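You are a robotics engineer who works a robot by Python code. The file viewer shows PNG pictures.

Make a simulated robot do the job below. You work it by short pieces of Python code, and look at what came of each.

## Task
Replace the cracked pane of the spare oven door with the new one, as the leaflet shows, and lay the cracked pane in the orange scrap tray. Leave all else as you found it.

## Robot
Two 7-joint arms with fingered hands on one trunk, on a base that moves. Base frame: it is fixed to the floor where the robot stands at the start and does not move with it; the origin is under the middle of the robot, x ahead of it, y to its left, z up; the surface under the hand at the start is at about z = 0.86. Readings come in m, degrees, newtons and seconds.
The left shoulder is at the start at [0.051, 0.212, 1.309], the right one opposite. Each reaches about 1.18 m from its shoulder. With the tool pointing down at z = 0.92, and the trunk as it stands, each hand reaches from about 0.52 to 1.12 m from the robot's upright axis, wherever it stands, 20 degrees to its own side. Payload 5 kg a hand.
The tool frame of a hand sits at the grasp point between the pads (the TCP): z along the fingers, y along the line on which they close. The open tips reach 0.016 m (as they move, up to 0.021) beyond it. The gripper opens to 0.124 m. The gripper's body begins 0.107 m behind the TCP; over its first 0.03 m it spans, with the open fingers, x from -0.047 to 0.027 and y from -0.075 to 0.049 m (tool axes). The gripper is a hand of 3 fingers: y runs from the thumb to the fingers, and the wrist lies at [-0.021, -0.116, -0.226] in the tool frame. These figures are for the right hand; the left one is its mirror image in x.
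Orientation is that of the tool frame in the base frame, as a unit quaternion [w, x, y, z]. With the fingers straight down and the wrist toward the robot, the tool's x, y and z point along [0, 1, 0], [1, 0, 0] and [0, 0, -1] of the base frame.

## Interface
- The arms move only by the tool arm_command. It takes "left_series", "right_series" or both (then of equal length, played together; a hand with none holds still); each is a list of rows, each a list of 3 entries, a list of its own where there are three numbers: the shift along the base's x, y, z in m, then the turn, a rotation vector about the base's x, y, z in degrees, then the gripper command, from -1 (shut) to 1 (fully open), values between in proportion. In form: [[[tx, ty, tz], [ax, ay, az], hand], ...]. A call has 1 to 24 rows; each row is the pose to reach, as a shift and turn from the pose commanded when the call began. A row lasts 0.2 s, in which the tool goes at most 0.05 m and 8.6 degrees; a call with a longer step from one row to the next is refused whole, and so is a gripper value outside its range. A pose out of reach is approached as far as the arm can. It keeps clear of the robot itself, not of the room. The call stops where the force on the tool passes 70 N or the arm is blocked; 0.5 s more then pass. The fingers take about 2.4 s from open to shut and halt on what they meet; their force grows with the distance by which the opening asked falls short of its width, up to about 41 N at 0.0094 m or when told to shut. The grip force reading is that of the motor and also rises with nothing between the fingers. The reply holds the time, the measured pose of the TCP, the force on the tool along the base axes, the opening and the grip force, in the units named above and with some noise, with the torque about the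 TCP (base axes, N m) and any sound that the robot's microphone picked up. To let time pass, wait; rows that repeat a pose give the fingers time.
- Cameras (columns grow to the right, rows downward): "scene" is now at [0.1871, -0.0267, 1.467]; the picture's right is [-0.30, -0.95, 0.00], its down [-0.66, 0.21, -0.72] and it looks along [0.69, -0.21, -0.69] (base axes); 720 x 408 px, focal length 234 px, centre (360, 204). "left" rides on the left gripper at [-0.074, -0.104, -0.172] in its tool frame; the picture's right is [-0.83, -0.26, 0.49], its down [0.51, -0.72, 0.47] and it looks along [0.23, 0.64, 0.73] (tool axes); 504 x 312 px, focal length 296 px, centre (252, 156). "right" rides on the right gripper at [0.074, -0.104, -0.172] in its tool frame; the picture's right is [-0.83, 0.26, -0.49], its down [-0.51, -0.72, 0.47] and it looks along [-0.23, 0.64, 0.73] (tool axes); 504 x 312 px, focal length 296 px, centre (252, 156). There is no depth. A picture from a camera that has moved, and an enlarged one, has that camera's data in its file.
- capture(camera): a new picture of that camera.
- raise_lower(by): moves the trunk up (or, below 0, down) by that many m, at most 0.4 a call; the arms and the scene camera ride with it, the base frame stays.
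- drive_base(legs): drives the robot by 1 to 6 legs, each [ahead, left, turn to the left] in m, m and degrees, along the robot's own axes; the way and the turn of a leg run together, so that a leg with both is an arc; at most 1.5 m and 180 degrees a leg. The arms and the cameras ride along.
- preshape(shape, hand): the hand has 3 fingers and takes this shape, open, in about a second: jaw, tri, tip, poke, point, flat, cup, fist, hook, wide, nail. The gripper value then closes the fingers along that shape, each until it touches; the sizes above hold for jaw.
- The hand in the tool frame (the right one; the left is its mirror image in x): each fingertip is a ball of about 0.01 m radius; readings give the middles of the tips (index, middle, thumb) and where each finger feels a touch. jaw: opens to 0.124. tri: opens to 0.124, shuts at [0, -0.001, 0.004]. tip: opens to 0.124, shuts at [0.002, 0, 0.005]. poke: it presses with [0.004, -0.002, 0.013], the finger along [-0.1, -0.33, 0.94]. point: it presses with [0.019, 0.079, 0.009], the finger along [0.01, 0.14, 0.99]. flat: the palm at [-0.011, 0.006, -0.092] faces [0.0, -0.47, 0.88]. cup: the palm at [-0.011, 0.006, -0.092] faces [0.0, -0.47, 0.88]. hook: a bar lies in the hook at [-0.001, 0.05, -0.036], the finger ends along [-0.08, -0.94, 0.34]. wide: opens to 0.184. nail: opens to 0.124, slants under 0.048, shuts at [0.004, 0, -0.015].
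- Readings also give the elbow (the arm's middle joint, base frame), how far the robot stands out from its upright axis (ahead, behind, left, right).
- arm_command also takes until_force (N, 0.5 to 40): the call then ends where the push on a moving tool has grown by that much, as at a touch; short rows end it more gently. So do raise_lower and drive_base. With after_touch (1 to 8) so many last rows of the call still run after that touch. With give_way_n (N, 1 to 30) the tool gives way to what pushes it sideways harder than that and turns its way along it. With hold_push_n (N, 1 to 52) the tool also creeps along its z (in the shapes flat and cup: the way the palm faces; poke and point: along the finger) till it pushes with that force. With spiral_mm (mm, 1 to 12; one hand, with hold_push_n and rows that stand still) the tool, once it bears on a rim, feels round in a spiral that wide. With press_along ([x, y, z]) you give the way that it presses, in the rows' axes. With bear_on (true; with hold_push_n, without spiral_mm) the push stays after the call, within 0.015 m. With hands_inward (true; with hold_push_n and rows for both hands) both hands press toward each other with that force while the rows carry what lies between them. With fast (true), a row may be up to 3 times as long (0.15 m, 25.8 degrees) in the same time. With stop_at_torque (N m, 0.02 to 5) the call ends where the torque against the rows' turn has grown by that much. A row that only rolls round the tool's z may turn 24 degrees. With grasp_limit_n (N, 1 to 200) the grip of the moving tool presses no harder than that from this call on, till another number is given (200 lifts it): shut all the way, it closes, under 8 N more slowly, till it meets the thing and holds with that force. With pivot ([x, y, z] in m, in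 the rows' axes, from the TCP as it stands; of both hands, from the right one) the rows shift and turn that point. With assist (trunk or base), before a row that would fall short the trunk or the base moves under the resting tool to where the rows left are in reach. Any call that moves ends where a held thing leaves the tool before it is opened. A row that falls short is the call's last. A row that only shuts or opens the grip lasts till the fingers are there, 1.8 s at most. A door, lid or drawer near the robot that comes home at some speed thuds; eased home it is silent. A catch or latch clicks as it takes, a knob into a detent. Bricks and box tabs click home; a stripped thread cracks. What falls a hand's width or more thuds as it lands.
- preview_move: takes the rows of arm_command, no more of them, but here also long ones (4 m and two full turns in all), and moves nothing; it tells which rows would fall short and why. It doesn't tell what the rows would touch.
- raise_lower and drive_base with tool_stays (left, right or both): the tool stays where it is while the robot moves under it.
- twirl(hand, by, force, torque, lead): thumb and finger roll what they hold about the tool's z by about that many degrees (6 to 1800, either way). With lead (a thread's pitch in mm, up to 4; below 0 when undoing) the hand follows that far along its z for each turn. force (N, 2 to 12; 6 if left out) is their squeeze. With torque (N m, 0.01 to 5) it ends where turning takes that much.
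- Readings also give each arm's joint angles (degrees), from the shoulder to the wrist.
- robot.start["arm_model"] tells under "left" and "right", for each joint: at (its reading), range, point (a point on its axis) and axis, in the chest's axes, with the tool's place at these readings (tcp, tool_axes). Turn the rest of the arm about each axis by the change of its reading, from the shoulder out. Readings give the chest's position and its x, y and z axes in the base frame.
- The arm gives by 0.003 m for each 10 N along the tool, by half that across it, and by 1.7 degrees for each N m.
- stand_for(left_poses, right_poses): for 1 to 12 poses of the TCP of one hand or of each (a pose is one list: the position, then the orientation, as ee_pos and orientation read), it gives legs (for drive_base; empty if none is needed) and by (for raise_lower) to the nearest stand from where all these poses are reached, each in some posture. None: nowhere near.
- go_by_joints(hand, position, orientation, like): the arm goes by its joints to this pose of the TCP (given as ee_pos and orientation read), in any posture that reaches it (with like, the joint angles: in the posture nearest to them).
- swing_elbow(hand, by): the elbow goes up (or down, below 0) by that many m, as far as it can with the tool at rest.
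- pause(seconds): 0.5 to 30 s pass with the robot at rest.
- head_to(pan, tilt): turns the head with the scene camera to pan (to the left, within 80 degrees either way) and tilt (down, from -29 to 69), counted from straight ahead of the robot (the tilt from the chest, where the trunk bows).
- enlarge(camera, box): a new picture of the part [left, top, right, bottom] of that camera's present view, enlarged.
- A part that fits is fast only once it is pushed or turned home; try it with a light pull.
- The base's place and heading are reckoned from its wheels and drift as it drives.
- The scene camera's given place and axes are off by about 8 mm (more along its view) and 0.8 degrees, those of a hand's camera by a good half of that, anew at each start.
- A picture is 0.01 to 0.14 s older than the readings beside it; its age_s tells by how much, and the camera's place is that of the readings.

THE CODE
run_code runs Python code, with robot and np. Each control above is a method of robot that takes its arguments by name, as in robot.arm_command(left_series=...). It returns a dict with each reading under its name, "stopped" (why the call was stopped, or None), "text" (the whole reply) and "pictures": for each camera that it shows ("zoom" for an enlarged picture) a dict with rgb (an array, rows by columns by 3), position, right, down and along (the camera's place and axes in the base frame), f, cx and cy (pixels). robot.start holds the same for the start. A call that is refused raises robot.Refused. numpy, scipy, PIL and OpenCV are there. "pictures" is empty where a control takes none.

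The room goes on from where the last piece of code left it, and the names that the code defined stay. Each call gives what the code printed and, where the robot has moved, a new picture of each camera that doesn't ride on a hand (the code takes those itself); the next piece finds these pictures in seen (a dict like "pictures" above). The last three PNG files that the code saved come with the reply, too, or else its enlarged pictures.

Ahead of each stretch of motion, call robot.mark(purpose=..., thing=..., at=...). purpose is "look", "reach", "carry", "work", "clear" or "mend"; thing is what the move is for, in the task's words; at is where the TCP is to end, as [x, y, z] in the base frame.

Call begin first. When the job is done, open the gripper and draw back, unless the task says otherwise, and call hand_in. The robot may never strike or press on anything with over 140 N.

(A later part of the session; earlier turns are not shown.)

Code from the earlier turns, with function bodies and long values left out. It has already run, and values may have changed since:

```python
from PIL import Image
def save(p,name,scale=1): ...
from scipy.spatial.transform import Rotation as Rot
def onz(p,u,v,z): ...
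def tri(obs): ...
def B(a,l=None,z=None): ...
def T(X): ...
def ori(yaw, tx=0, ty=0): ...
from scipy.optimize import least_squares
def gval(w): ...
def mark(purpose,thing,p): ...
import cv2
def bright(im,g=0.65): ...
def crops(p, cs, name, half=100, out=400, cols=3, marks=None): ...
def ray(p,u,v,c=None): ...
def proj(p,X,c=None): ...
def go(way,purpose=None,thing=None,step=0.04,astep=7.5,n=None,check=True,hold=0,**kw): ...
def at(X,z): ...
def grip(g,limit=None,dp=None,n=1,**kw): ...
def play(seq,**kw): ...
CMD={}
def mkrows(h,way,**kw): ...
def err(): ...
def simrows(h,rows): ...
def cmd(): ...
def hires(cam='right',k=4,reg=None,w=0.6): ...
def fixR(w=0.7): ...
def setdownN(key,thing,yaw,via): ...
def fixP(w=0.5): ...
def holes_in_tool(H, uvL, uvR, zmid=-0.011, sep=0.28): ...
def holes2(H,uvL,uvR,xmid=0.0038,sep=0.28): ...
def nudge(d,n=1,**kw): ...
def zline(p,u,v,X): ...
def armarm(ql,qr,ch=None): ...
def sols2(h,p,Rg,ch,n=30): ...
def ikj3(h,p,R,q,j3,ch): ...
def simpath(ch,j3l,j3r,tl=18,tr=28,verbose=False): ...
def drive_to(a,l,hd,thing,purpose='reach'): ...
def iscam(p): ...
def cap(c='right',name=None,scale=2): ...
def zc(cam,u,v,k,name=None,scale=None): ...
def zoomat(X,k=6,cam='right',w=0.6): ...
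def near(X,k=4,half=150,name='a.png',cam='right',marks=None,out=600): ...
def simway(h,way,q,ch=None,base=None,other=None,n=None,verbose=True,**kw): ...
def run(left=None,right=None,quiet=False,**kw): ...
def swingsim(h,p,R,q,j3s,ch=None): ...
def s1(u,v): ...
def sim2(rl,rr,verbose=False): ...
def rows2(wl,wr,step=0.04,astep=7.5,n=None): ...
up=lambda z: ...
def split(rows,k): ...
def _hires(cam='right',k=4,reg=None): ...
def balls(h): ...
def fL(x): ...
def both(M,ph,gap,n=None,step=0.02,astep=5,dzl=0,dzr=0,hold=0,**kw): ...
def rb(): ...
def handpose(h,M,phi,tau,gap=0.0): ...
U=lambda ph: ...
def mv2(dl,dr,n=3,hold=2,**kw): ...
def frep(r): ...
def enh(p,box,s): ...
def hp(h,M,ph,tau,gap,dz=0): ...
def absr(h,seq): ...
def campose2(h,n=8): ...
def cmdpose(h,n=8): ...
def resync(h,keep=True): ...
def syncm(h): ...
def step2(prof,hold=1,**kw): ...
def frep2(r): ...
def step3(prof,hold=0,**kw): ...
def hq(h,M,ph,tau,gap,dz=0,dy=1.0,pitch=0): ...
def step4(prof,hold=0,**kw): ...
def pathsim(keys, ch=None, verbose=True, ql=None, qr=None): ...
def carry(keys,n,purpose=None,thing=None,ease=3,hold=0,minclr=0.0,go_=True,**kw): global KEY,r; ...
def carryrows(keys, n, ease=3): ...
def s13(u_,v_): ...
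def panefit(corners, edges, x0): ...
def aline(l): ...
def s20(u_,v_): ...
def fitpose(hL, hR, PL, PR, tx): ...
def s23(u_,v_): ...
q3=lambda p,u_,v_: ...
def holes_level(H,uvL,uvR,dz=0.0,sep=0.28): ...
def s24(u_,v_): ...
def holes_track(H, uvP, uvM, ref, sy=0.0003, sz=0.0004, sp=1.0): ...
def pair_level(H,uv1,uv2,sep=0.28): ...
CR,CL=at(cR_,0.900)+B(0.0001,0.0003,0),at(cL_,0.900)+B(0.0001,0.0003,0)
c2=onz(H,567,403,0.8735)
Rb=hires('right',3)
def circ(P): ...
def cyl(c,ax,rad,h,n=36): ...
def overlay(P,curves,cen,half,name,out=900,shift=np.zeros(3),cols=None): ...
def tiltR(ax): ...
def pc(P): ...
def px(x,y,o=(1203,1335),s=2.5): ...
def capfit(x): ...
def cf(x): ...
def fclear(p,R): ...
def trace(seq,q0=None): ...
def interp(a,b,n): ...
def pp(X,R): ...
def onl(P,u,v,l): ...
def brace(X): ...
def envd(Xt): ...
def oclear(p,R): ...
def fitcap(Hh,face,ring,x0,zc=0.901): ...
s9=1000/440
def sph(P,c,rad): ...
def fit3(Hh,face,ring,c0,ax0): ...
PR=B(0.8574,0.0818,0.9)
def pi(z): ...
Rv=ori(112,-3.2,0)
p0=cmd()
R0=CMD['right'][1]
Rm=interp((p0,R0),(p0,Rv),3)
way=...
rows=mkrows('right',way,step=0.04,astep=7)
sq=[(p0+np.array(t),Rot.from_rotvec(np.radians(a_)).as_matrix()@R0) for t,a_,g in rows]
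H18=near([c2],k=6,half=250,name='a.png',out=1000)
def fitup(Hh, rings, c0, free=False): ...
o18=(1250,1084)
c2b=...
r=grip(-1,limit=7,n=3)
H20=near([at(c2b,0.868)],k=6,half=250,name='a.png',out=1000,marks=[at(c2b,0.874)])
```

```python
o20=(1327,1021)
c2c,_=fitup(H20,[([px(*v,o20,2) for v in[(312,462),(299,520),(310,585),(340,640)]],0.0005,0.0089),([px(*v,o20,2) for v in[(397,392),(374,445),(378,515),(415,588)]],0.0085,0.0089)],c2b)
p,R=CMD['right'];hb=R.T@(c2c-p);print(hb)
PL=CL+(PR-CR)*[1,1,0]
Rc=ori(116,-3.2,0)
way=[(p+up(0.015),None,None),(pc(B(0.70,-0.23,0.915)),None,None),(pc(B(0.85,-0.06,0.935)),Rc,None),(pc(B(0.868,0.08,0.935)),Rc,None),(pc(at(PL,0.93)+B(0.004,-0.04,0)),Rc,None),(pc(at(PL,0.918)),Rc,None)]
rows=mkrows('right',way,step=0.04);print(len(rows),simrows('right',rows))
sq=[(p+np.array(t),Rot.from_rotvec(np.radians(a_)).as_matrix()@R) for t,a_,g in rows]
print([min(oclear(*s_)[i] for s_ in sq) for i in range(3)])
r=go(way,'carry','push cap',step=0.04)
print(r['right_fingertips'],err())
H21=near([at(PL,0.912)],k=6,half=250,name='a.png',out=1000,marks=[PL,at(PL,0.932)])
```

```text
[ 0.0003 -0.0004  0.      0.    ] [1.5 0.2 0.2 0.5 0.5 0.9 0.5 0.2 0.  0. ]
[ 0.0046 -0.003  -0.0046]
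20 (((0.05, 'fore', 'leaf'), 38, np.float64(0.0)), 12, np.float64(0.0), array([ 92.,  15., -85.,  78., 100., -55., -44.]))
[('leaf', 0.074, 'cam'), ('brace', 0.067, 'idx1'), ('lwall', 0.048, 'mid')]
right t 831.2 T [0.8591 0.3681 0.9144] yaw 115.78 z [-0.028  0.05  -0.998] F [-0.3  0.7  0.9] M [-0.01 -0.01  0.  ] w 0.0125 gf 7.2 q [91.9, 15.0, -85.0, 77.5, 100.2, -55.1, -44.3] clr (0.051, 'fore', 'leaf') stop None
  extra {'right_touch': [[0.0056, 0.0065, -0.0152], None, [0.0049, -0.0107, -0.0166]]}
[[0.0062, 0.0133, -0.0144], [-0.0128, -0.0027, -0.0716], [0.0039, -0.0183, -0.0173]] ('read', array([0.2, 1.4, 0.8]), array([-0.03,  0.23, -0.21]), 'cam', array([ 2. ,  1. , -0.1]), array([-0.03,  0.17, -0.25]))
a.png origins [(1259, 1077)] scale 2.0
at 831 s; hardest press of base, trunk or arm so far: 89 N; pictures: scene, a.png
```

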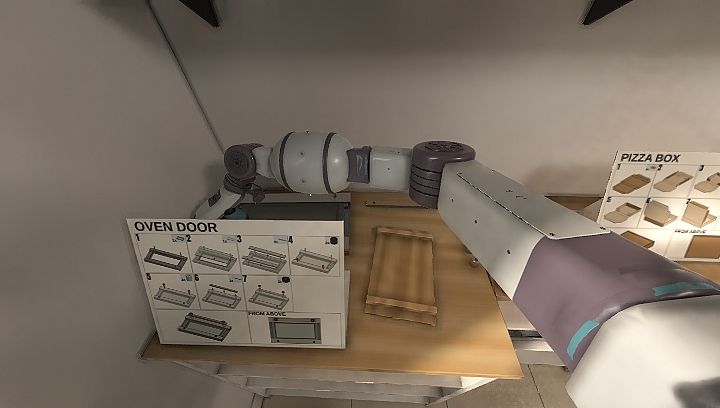

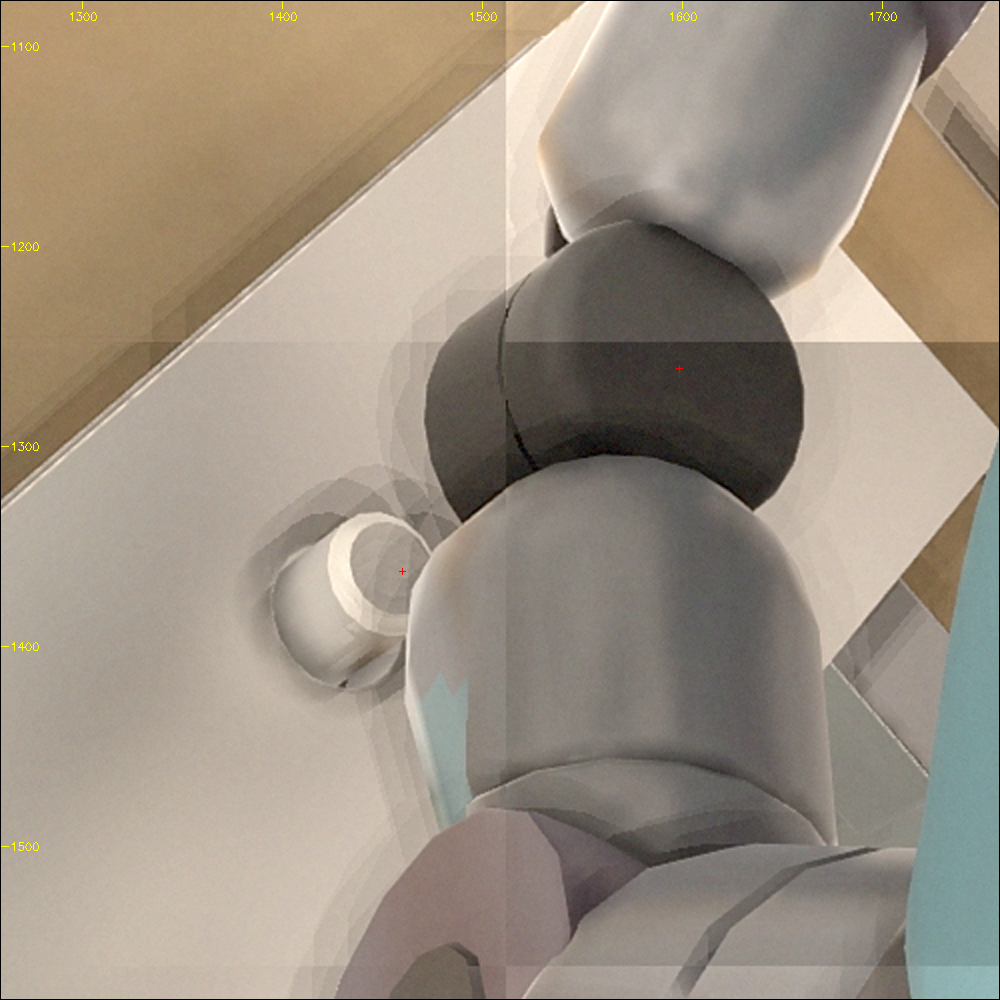

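```python
o21=(1259,1077)
p,R=CMD['right']
cb,axb=fitup(H21,[([px(*v,o21,2) for v in[(437,357),(425,410),(435,470),(461,518)]],0.0005,0.0089),([px(*v,o21,2) for v in[(528,277),(503,330),(504,395),(538,468)]],0.0085,0.0089)],p+R@hb,free=True)
pinL=onz(H21,*px(391,566,o21,2),0.900);print(T(cb),T(axb),T(pinL),T(PL))
hb=R.T@(cb-p);Rc=R
zs=[0.913,0.908,0.904,0.9015,0.900,0.8985,0.897,0.8955,0.894]
mark('carry','push cap',pc(at(pinL,0.894)))
r=play([(pc(at(pinL,z)),Rc,-1) for z in zs],until_force=3)
print(r['right_fingertips'],T(cmd()+CMD['right'][1]@hb))
H22=near([at(pinL,0.903)],k=6,half=220,name='a.png',out=1000,marks=[at(pinL,0.9063)])
```

```text
[-0.0005  0.0006  0.0249  0.0301] [0.2 0.2 0.3 0.5 0.1 0.4 0.3 0.1 0.1 0.2]
[0.8557 0.3624 0.918 ] [0.0249 0.0301 0.9992] [0.8554 0.3614 0.9   ] [0.8562 0.3618 0.9   ]
right t 833.5 T [0.8581 0.3644 0.8945] yaw 115.78 z [-0.028  0.05  -0.998] F [-0.4 -0.6  1.2] M [-0.    0.03 -0.03] w 0.0127 gf 6.7 q [90.3, 15.2, -85.0, 77.3, 99.3, -54.3, -45.2] clr (0.045, 'fore', 'leaf') stop stopped in row 9 (right hand): the force on the tool changed by as much as was asked; the commanded pose now lies on the row's line, as far along as the tool got
  extra {'right_touch': [[0.0057, 0.0071, -0.0158], None, [0.0046, -0.011, -0.016]], 'stopped in row 9 (right hand)': "the force on the tool changed by as much as was asked; the commanded pose now lies on the row's line, as far along as the tool got"}
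[[0.0062, 0.0133, -0.0144], [-0.0128, -0.0027, -0.0716], [0.0039, -0.0183, -0.0173]] [0.8554 0.3614 0.8989]
a.png origins [(1340, 1066)] scale 2.272727272727273
at 833 s; hardest press of base, trunk or arm so far: 89 N; pictures: scene, a.png
```

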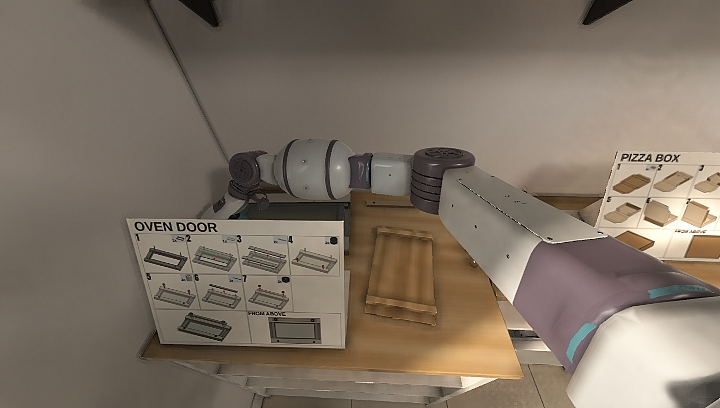

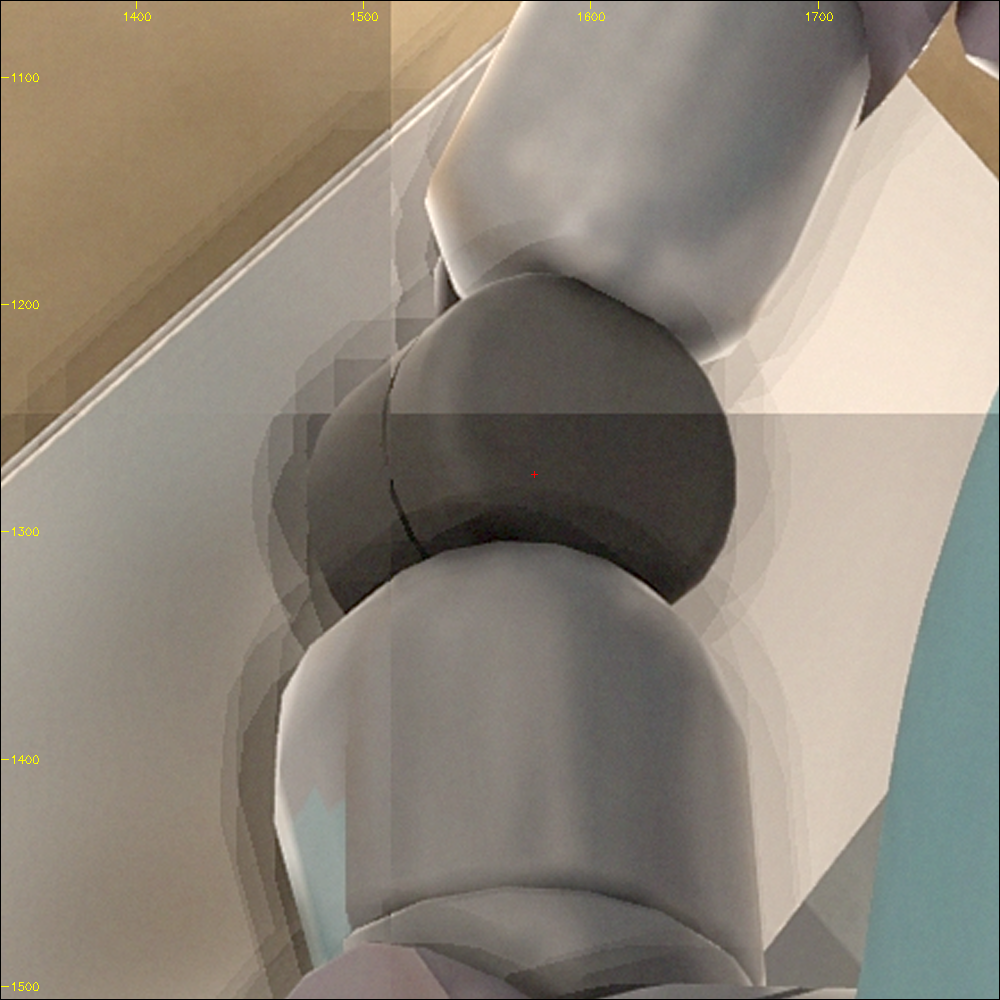

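```python
o22=(1340,1066)
p,R=CMD['right']
def sil(Hh,box,thr=None):
    x0,y0,x1,y1=box;g=cv2.GaussianBlur(np.asarray(Hh['rgb'][y0:y1,x0:x1]).astype(np.float32).mean(2),(0,0),0.8);return g
bx=(1440,1150,1700,1370)
a_=bright(H21['rgb'][bx[1]:bx[3],bx[0]:bx[2]]);b_=bright(H22['rgb'][bx[1]:bx[3],bx[0]:bx[2]])
ga=cv2.resize(a_.mean(2).astype(np.uint8),None,fx=4,fy=4,interpolation=cv2.INTER_CUBIC);gb=cv2.resize(b_.mean(2).astype(np.uint8),None,fx=4,fy=4,interpolation=cv2.INTER_CUBIC)
Image.fromarray(np.dstack([ga,gb,gb])).save('b.png')
cb2,axb2=fitup(H22,[([px(*v,o22,s9) for v in[(330,410),(310,460),(308,520),(325,580),(345,611)]],0.0005,0.0089),([px(*v,o22,s9) for v in[(410,345),(388,390),(386,455),(400,510),(426,556)]],0.0085,0.0089)],p+R@hb,free=True)
print(T(cb2),T(axb2),err())
print(T(H22['right']),T(H22['down']))
```

```text
[-0.0002 -0.0003  0.0024 -0.0214] [ 0.3  0.5  0.2  0.5  0.2  0.2  0.2  0.4  0.1  0.1  0.  -0.1]
[0.8552 0.3611 0.8989] [ 0.0024 -0.0214  0.9998] ('read', array([-0.6, -1.3, -0. ]), array([-0.01,  0.13,  0.04]), 'cam', array([ 1.3, -0.4, -1. ]), array([ 0.01, -0.13, -0.04]))
[0.6484 0.571  0.5035] [ 0.756  -0.405  -0.5142]
at 833 s; hardest press of base, trunk or arm so far: 89 N; pictures: b.png
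```

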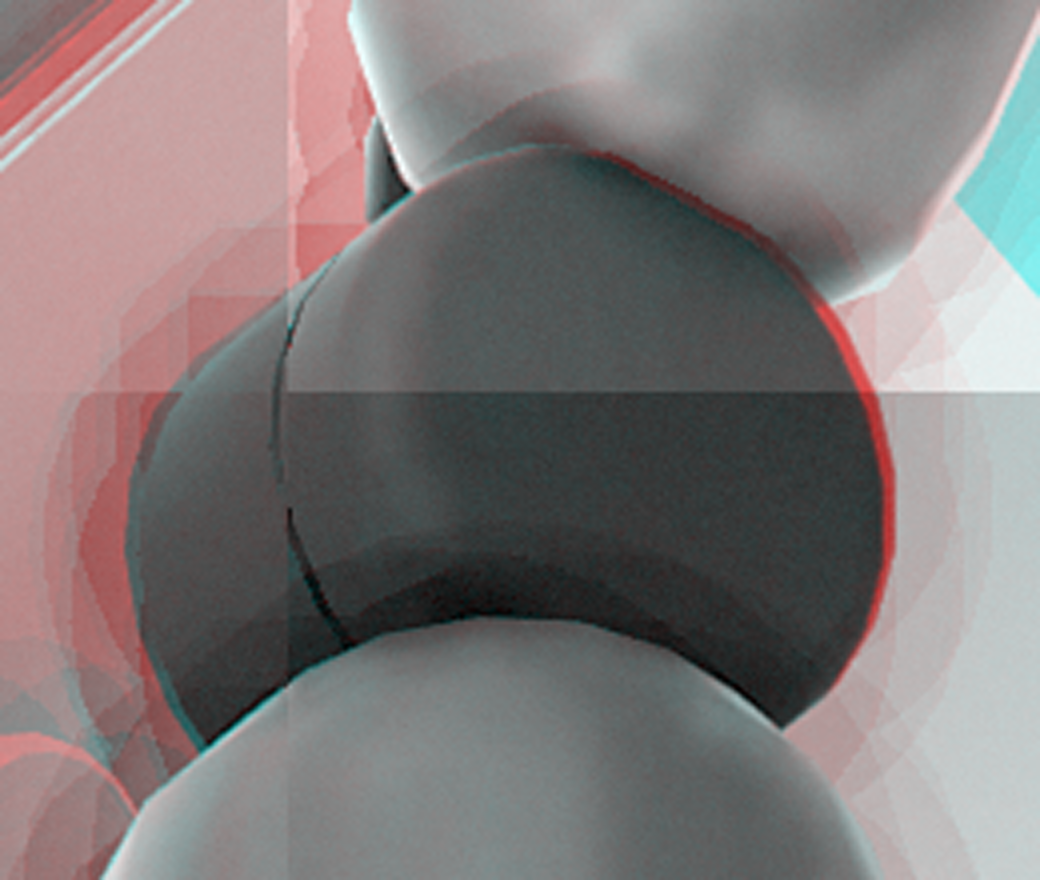

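```python
p0=cmd();R0=CMD['right'][1]
sh=B(0.0005,0.0011,0)
mark('work','push cap',p0+sh-up(0.005))
r=play([(p0+sh+up(0.0003),R0,-1)]+[(p0+sh-up(z),R0,-1) for z in (0.0012,0.0026,0.004,0.0052)],until_force=3.5)
print(r['right_fingertips'],T(cmd()+CMD['right'][1]@hb))
H23=near([at(pinL,0.903)],k=6,half=220,name='a.png',out=1000,marks=[at(pinL,0.9063)])
```

```text
right t 834.8 T [0.8597 0.3669 0.8893] yaw 115.78 z [-0.029  0.052 -0.998] F [-1.2  1.5  0.6] M [ 0.01  0.02 -0.04] w 0.0125 gf 7.0 q [89.9, 14.9, -84.9, 76.6, 99.2, -54.3, -45.8] clr (0.045, 'fore', 'leaf') stop None
  extra {'right_touch': [[0.005, 0.0066, -0.0154], None, [0.0035, -0.0097, -0.016]]}
[[0.0068, 0.0146, -0.0142], [-0.0128, -0.0027, -0.0716], [0.0036, -0.0189, -0.0173]] [0.8559 0.3625 0.8937]
a.png origins [(1353, 1051)] scale 2.272727272727273
at 835 s; hardest press of base, trunk or arm so far: 89 N; pictures: scene, a.png
```

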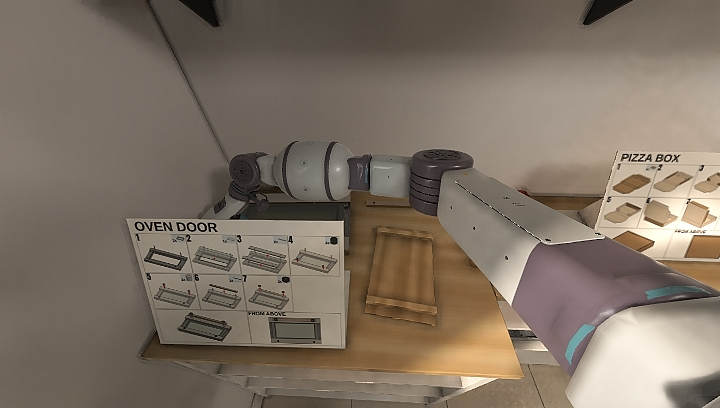

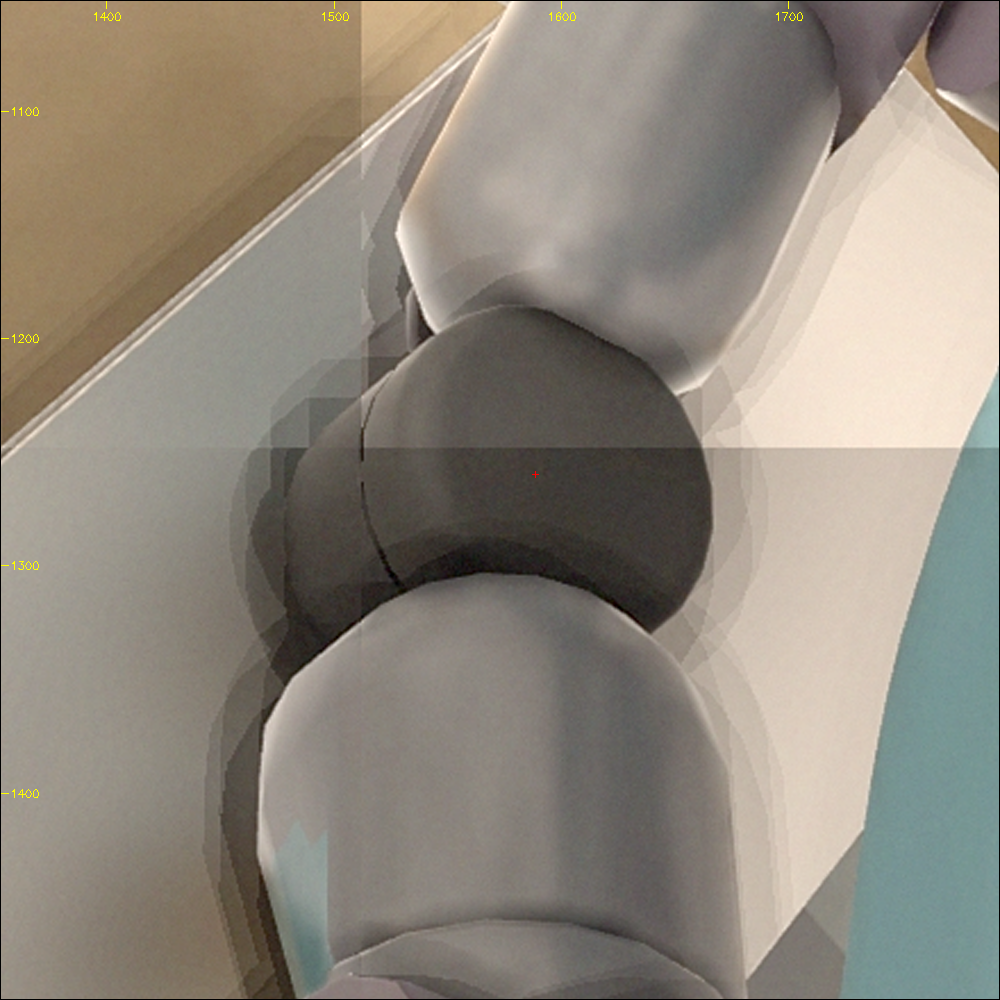

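```python
p0=cmd();R0=CMD['right'][1];PL=at(p0+R0@hb,0.9)
nl=np.array([0.0044,0.020,-0.0037])
def pn(z): return at(PL,z)-R0@nl
mark('work','push cap',pn(0.905))
g=gval(0.028)
r=play([(p0,R0,g),(p0+up(0.010),R0,g),(at(p0,pn(0.912)[2]),R0,g),(pn(0.912),R0,g)],quiet=True)
print(r['right_fingertips'])
r=play([(pn(z),R0,g) for z in [0.9095]+list(np.arange(0.908,0.896,-0.0012))],until_force=15)
print(r['right_fingertips'],[T(b).round(4) for b in balls('right')])
H24=near([at(PL,0.906)],k=6,half=220,name='a.png',out=1000,marks=[at(PL,0.9063)])
```

```text
[[0.0045, 0.023, -0.0141], [-0.0129, -0.0033, -0.0565], [0.0021, -0.0248, -0.0164]]
right t 840.3 T [0.8682 0.3474 0.9021] yaw 115.66 z [-0.031  0.057 -0.998] F [-0.6 -2.9  7.6] M [0.1  0.14 0.02] w 0.0261 gf 0.2 q [90.1, 17.3, -83.9, 78.3, 100.1, -55.1, -46.5] clr (0.055, 'fore', 'leaf') stop stopped in row 12 (right hand): the force on the tool changed by as much as was asked; the commanded pose now lies on the row's line, as far along as the tool got
  extra {'right_touch': [[0.0084, 0.019, -0.0026], None, None], 'heard': 'snap', 'stopped in row 12 (right hand)': "the force on the tool changed by as much as was asked; the commanded pose now lies on the row's line, as far along as the tool got"}
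[[0.0043, 0.0241, -0.0127], [-0.0129, -0.0033, -0.0565], [0.0021, -0.0248, -0.0164]] [array([0.8543, 0.3665, 0.9164]), array([0.883 , 0.3468, 0.9582]), array([0.8775, 0.3232, 0.9169])]
a.png origins [(1367, 925)] scale 2.272727272727273
at 840 s; hardest press of base, trunk or arm so far: 89 N; pictures: scene, a.png
```

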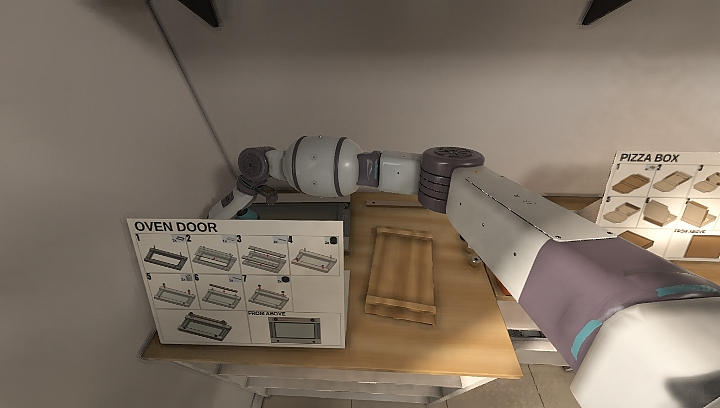

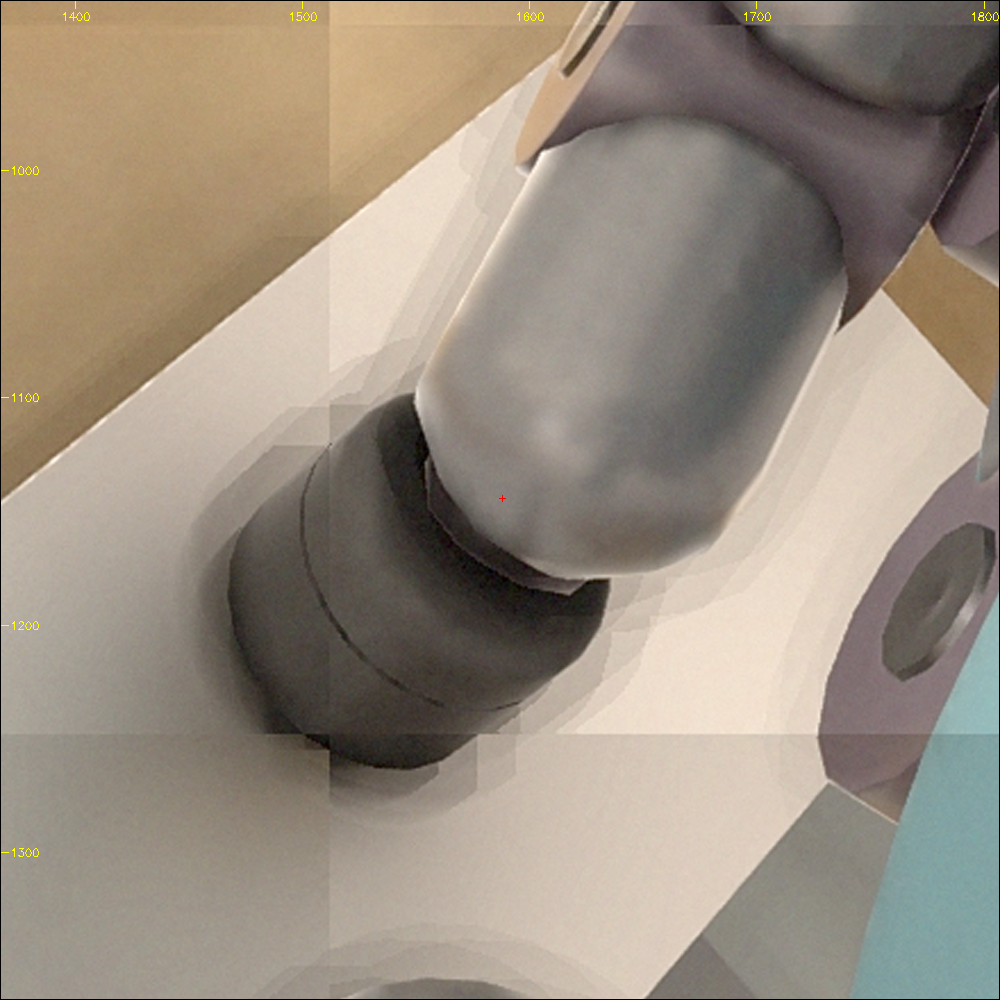

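```python
pinch=np.array([0.0042,-0.0025,-0.0155])
sp1=B(0.8088,-0.3303,0.885);sp2=B(0.8532,-0.3323,0.885)
Rs=ori(72,-3.2,0)
p0=cmd();R0=CMD['right'][1];g=gval(0.034)
way=[(p0+up(0.02),R0,None),(B(0.875,0.27,0.94),R0,g),(B(0.875,0.0,0.945),ori(108,-3.2),g),(pp(at(sp1,0.93)+B(0.005,0.04,0),Rs)[0],Rs,g),(pp(at(sp1,0.905),Rs)[0],Rs,g)]
def chk(way,**kw):
    p,R=CMD['right'];rows=mkrows('right',way,**kw)
    sq=[(p+np.array(t),Rot.from_rotvec(np.radians(a_)).as_matrix()@R) for t,a_,g in rows]
    print(len(rows),simrows('right',rows));print([min(oclear(*s_)[i] for s_ in sq) for i in range(3)],min(fclear(*s_) for s_ in sq))
chk(way,step=0.045)
r=go(way,'reach','spacer',step=0.045)
print(r['right_fingertips'],err())
H25=near([sp1],k=5,half=300,name='a.png',out=1000)
Rw=hires('right',2);save(Rw,'r.png',1)
```

```text
17 (((0.059, 'fore', 'leaf'), 41, np.float64(0.0)), 20, np.float64(0.0), array([ 76.,  99., -89., 120., 117., -29., -59.]))
[('leaf', 0.076, 'cam'), ('brace', 0.074, 'idx1'), ('lwall', 0.071, 'mid')] (0.044, 'th1', 'door')
right t 844.1 T [ 0.8133 -0.3291  0.8894] yaw 72.02 z [ 0.012  0.049 -0.999] F [-0.3 -0.9  0.1] M [-0.02  0.01 -0.01] w 0.034 gf 0.1 q [75.4, 99.8, -87.4, 120.4, 117.5, -30.1, -58.9] clr (0.103, 'hand', 'table') stop None
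[[0.0032, 0.0274, -0.0155], [-0.0129, -0.0033, -0.0565], [0.0036, -0.0275, -0.0167]] ('read', array([-0.5, -0.7, -0.3]), array([-0.22,  0.31,  0.03]), 'cam', array([ 2. , -2.8, -0.6]), array([-0.25,  0.16,  0.02]))
a.png origins [(962, 818)] scale 1.6666666666666667
at 844 s; hardest press of base, trunk or arm so far: 89 N; pictures: scene, a.png, r.png
```

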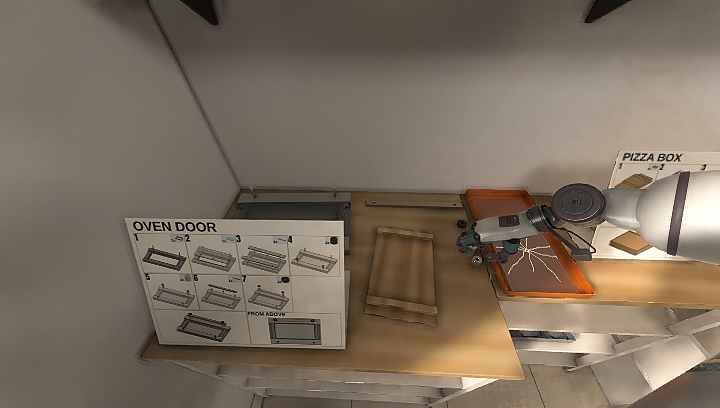

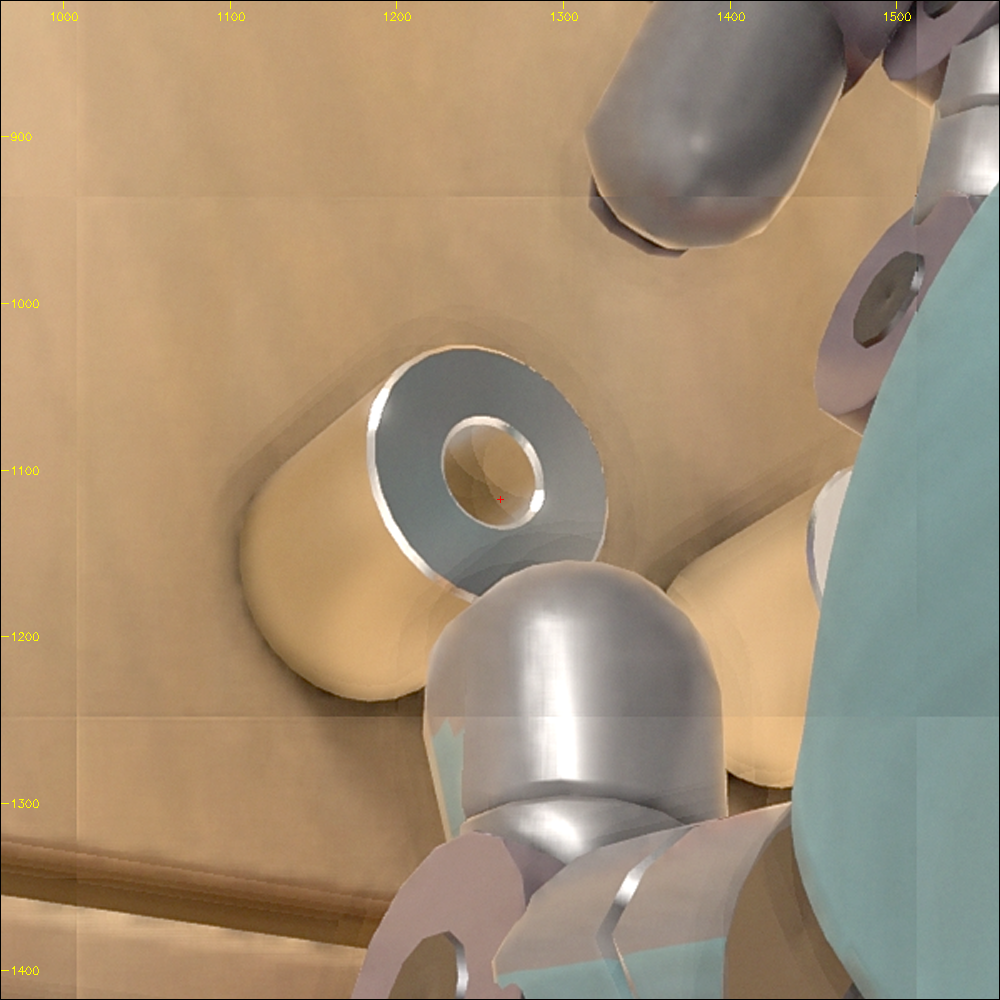

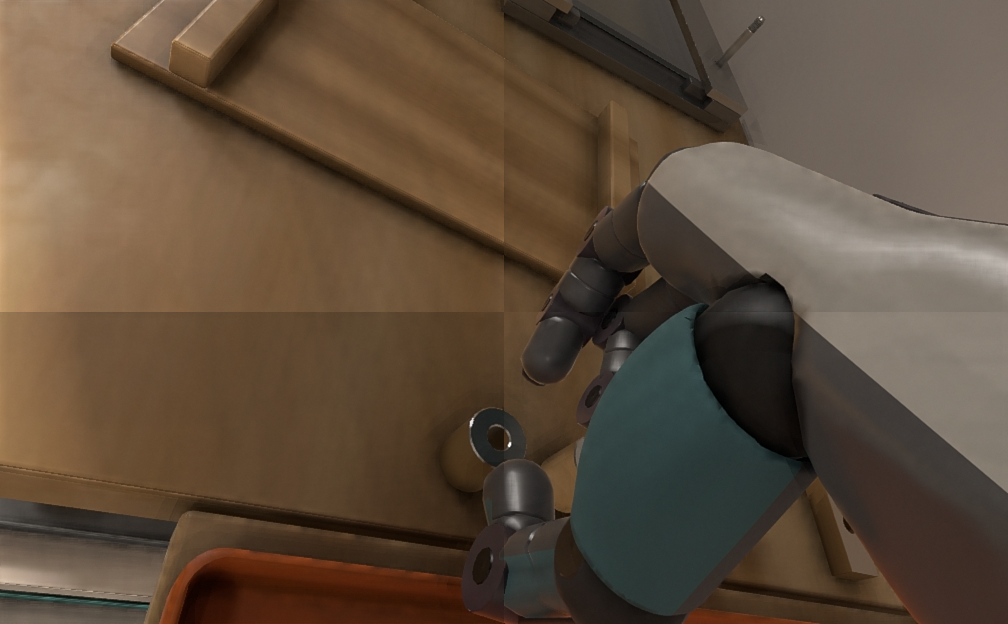

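```python
print('tray',T(onz(Rw,300,556,0.885)),T(onz(Rw,300,556,0.875)),'edge',T(onz(Rw,300,520,0.86)))
o25=(962,818);s25=1000/600
topo=[px(*v,o25,s25) for v in[(463,345),(520,360),(570,405),(600,460),(608,510),(600,552),(392,376),(368,440),(377,505),(415,567)]]
hol=[px(*v,o25,s25) for v in[(483,416),(520,430),(541,465),(544,500),(510,529),(465,515),(442,470),(450,432)]]
bot=[px(*v,o25,s25) for v in[(255,500),(239,560),(255,620),(300,675),(370,701),(420,692)]]
def fsp(y):
    x=y-1;c=at(sp1,0.86)+B(x[0],x[1],0);res=[]
    for pts,h,rad in((topo,0.025+x[2],0.0125+x[3]),(hol,0.025+x[2]+0.0003,0.005+x[4]),(bot,0.0004,0.0125+x[3])):
        cv=np.array([proj(H25,X) for X in cyl(c+up(h),up(1.),rad,0,1440)[0]]);res+=[np.min(np.linalg.norm(cv-np.array(p_),axis=1)) for p_ in pts]
    return res
s=least_squares(fsp,np.ones(5),diff_step=1e-6,x_scale=1e-3);print(s.x-1,np.round(s.fun,1))
sp1=at(sp1,0.86)+B(s.x[0]-1,s.x[1]-1,0);print(T(sp1));SH=0.025+s.x[2]-1;SRad=0.0125+s.x[3]-1
```

```text
tray [ 0.7439 -0.3735  0.885 ] [ 0.7461 -0.3712  0.875 ] edge [ 0.7478 -0.3569  0.86  ]
[-0.0012  0.0019  0.0006 -0.0005  0.0002] [0.1 0.2 1.2 0.9 0.6 0.3 0.2 0.3 0.4 1.2 0.3 1.4 0.2 0.9 0.9 0.1 0.9 0.6 0.5 0.7 0.1 0.3 0.4 1.3]
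[ 0.8076 -0.3284  0.86  ]
at 844 s; hardest press of base, trunk or arm so far: 89 N; pictures: none, as the robot has not moved
```

```python
p,R=CMD['right']
def tool_ray(Hh,u,v,x):
    o,d=ray(Hh,u,v);o=R.T@(o-p);d=R.T@d;return o+d*(x-o[0])/d[0]
for x in (0.012,0.014,0.016): print('thumb IP disc',tool_ray(Rw,484,565,x),'index DIP',tool_ray(Rw,546,303,x))
for x in (-0.003,-0.001): print('mid DIP',tool_ray(H25,*px(889,298,o25,s25),x))
St=hires('scene',4,[440,170,620,320]);crops(St,[(2020,1160)],'b.png',half=100,out=800,cols=1)
print(tri([(Rw,205,552),(Rb,235,778)]))
```

```text
thumb IP disc [ 0.012  -0.0556 -0.0278] index DIP [ 0.012   0.0466 -0.0184]
thumb IP disc [ 0.014  -0.0572 -0.0324] index DIP [ 0.014   0.0419 -0.0232]
thumb IP disc [ 0.016  -0.0587 -0.0369] index DIP [ 0.016   0.0372 -0.0281]
mid DIP [-0.003   0.0013 -0.0406]
mid DIP [-0.001  -0.0014 -0.044 ]
b.png origins [(1920, 1060)] scale 4.0
(array([ 0.6514, -0.4864,  0.8909]), [0.0015532301855787538, 0.001553230185578857])
at 844 s; hardest press of base, trunk or arm so far: 89 N; pictures: b.png
```

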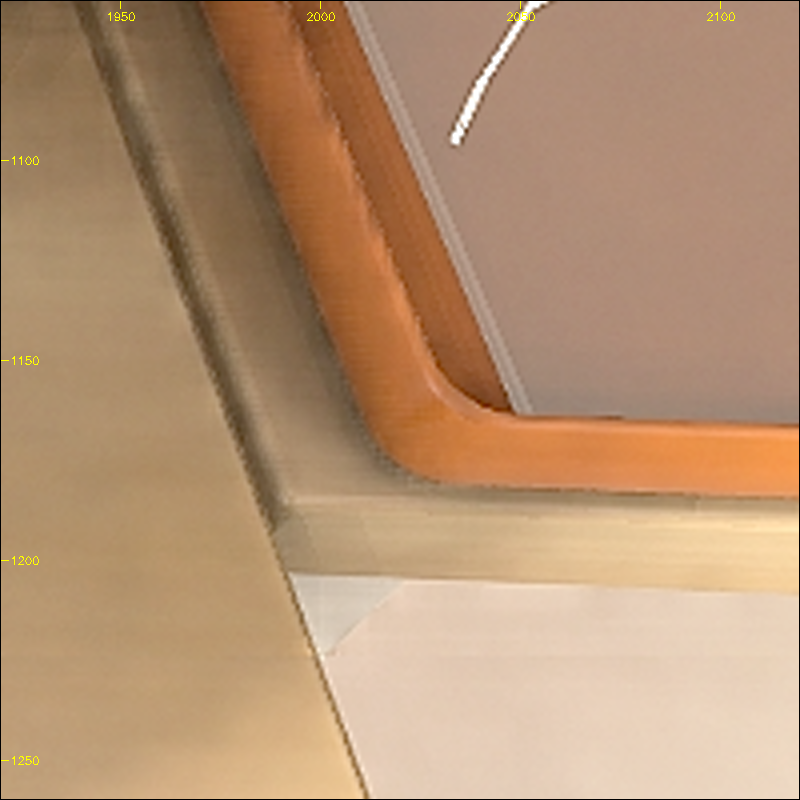

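```python
print(T(onz(Rb,235,778,0.878)),T(onz(Rw,205,552,0.878)))
Rs=ori(66,-3.0,0)
mark('reach','spacer',pp(at(sp1,0.8795),Rs)[0])
r=play([(*pp(at(sp1,z),Rr),gval(0.032)) for z,Rr in ((0.900,ori(69,-3.1)),(0.895,Rs),(0.890,Rs),(0.8855,Rs),(0.882,Rs),(0.8795,Rs))],until_force=2.5)
if not r['stopped']:
    r=grip(-1,limit=9,n=3)
print(r['right_fingertips'],[T(b).round(4) for b in balls('right')])
H26=near([at(sp1,0.876)],k=6,half=250,name='a.png',out=1000,marks=[at(sp1,0.8856)])
```

```text
[ 0.7187 -0.3766  0.878 ] [ 0.7208 -0.3727  0.878 ]
right t 845.6 T [ 0.8137 -0.3282  0.8741] yaw 65.96 z [ 0.013  0.039 -0.999] F [-0.1  0.8  0.9] M [-0.05  0.03 -0.01] w 0.0327 gf 0.1 q [72.4, 99.5, -87.0, 121.7, 109.7, -24.5, -48.1] clr (0.088, 'hand', 'table') stop stopped in row 5 (right hand): the force on the tool changed by as much as was asked; the commanded pose now lies on the row's line, as far along as the tool got
  extra {'right_touch': [None, None, [0.0005, -0.0534, -0.0117]], 'stopped in row 5 (right hand)': "the force on the tool changed by as much as was asked; the commanded pose now lies on the row's line, as far along as the tool got"}
[[0.0042, 0.0264, -0.0144], [-0.0129, -0.0036, -0.0557], [0.0036, -0.0275, -0.0167]] [array([ 0.8204, -0.303 ,  0.8896]), array([ 0.8232, -0.3389,  0.9296]), array([ 0.799 , -0.3525,  0.8897])]
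a.png origins [(1275, 1065)] scale 2.0
at 846 s; hardest press of base, trunk or arm so far: 89 N; pictures: scene, a.png
```

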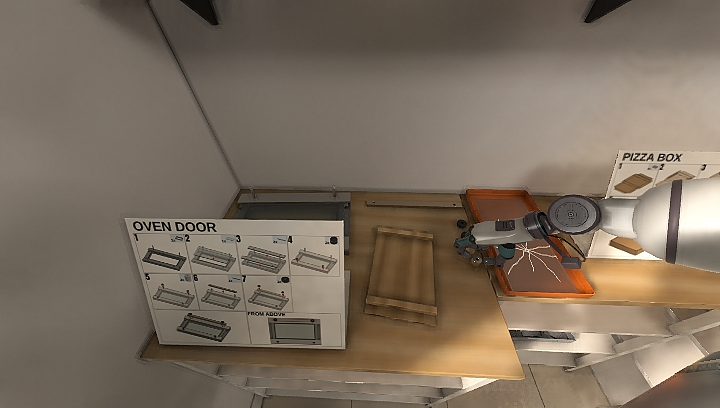

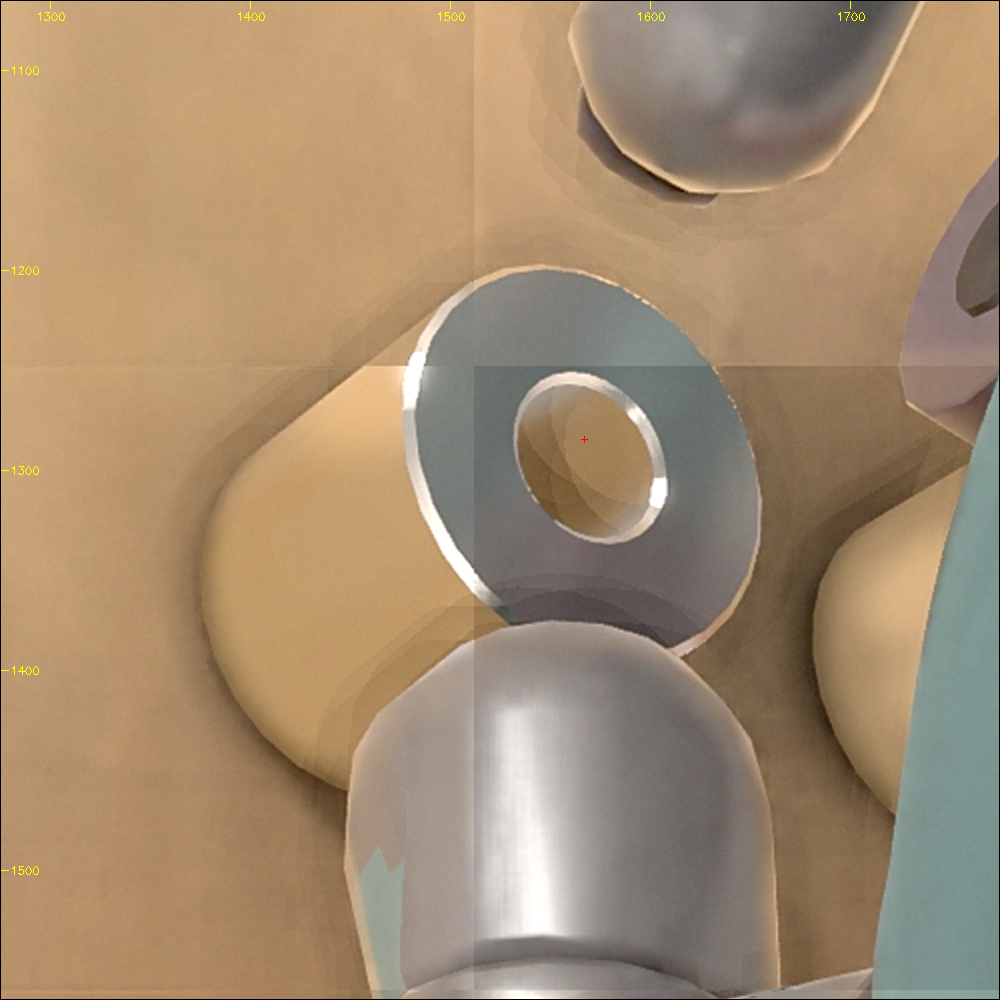

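```python
sp1=at(onz(H26,*px(590,457,(1275,1065),2),0.8856),0.86)*0.5+sp1*0.5;print(T(sp1))
Rs=ori(44,-2.5,0)
mark('reach','spacer',pp(at(sp1,0.8805),Rs)[0])
r=play([(*pp(at(sp1,z),Rr),gval(0.028)) for z,Rr in ((0.8905,ori(59,-2.8)),(0.890,ori(51.5,-2.6)),(0.888,Rs),(0.885,Rs),(0.8825,Rs),(0.8805,Rs))],until_force=2.5)
if not r['stopped']:
    r=grip(-1,limit=9,n=3)
print(r['right_fingertips'],[T(b).round(4) for b in balls('right')])
H26=near([at(sp1,0.876)],k=6,half=250,name='a.png',out=1000,marks=[at(sp1,0.8856)])
```

```text
[ 0.8077 -0.329   0.86  ]
right t 846.5 T [ 0.8142 -0.3288  0.8746] yaw 63.1 z [ 0.019  0.033 -0.999] F [0.5 0.3 0.9] M [-0.05  0.01 -0.01] w 0.0237 gf 6.1 q [69.8, 100.1, -85.2, 122.6, 105.9, -21.9, -42.5] clr (0.088, 'hand', 'table') stop stopped in row 2 (right hand): the force on the tool changed by as much as was asked; the commanded pose now lies on the row's line, as far along as the tool got
  extra {'right_touch': [None, None, [-0.0019, -0.0507, -0.0131]], 'stopped in row 2 (right hand)': "the force on the tool changed by as much as was asked; the commanded pose now lies on the row's line, as far along as the tool got"}
[[0.0048, 0.0196, -0.0162], [-0.0127, -0.0059, -0.0636], [0.0027, -0.0199, -0.0179]] [array([ 0.8185, -0.3097,  0.8915]), array([ 0.8217, -0.3419,  0.938 ]), array([ 0.8025, -0.3459,  0.8917])]
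a.png origins [(1269, 1065)] scale 2.0
at 847 s; hardest press of base, trunk or arm so far: 89 N; pictures: scene, a.png
```

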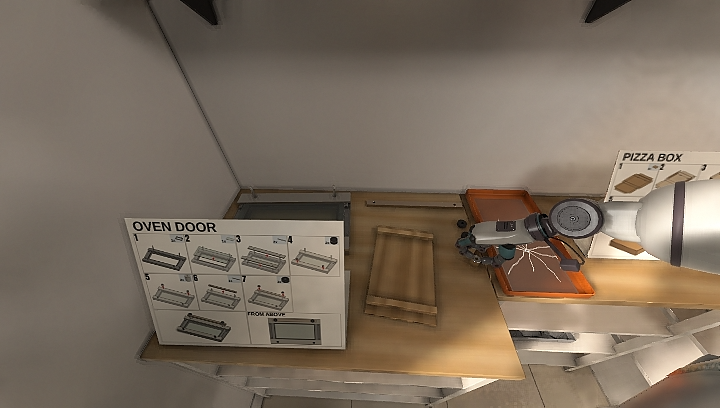

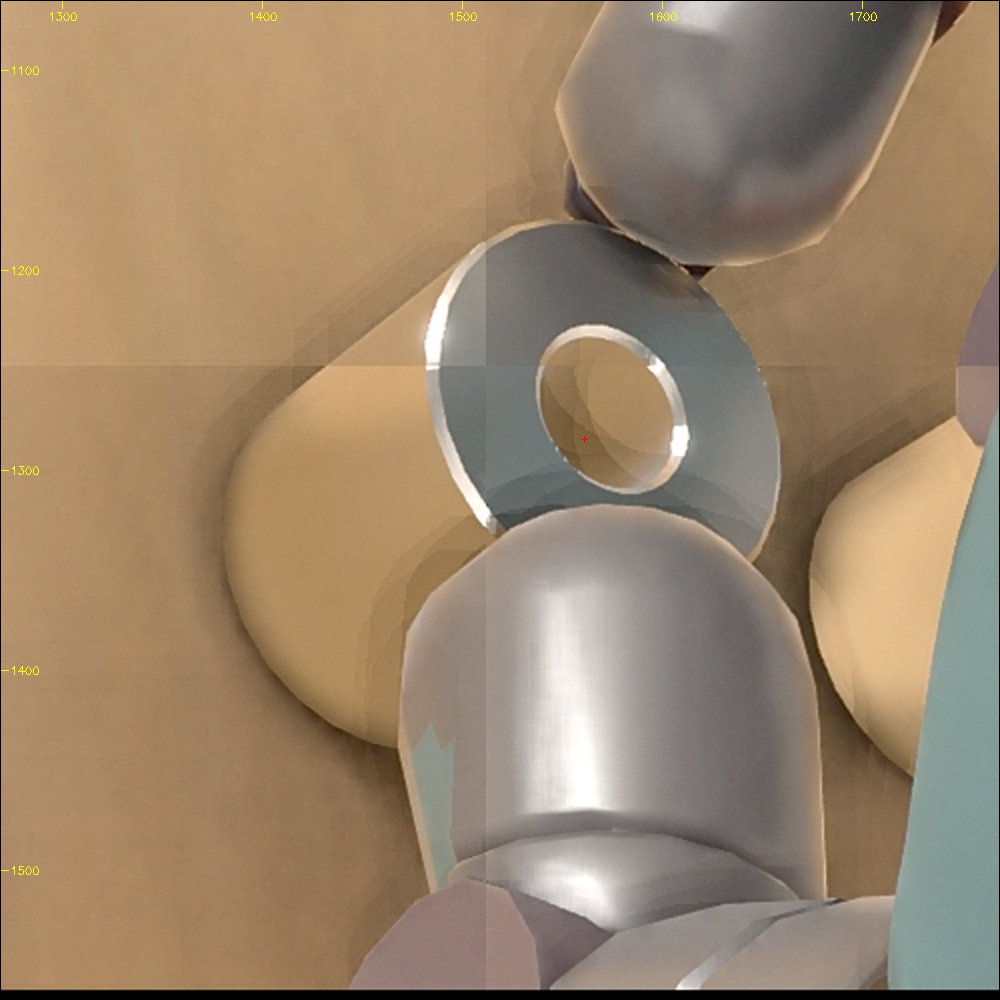

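```python
p0=cmd();R0=CMD['right'][1]
sp1=at(onz(H26,*px(612,408,(1269,1065),2),0.8856),0.86);print(T(sp1))
Rs=ori(32,-2.5,0)
mark('mend','spacer',pp(at(sp1,0.897),Rs)[0])
r=play([(p0+up(0.006),R0,gval(0.034))]+[(*pp(at(sp1,z),ori(y,-2.5)),gval(0.034)) for z,y in ((0.899,56),(0.899,48),(0.899,40),(0.897,32))])
print(r['right_fingertips'])
H27=near([at(sp1,0.88)+B(0.018,0.003,0)],k=4,half=280,name='a.png',out=1000,marks=[at(sp1,0.8856),at(sp2,0.8856)])
```

```text
[ 0.8101 -0.327   0.86  ]
right t 848.1 T [ 0.8153 -0.3289  0.8822] yaw 31.94 z [ 0.038  0.026 -0.999] F [-0.1 -0.2  0.5] M [-0.01 -0.02  0.01] w 0.0347 gf 0.0 q [83.1, 102.4, -99.4, 131.6, 37.1, -25.5, 45.5] clr (0.095, 'hand', 'table') stop None
[[0.0041, 0.0271, -0.0156], [-0.0122, -0.0039, -0.0572], [0.0029, -0.0282, -0.0166]]
a.png origins [(780, 547)] scale 1.7857142857142858
at 848 s; hardest press of base, trunk or arm so far: 89 N; pictures: scene, a.png
```

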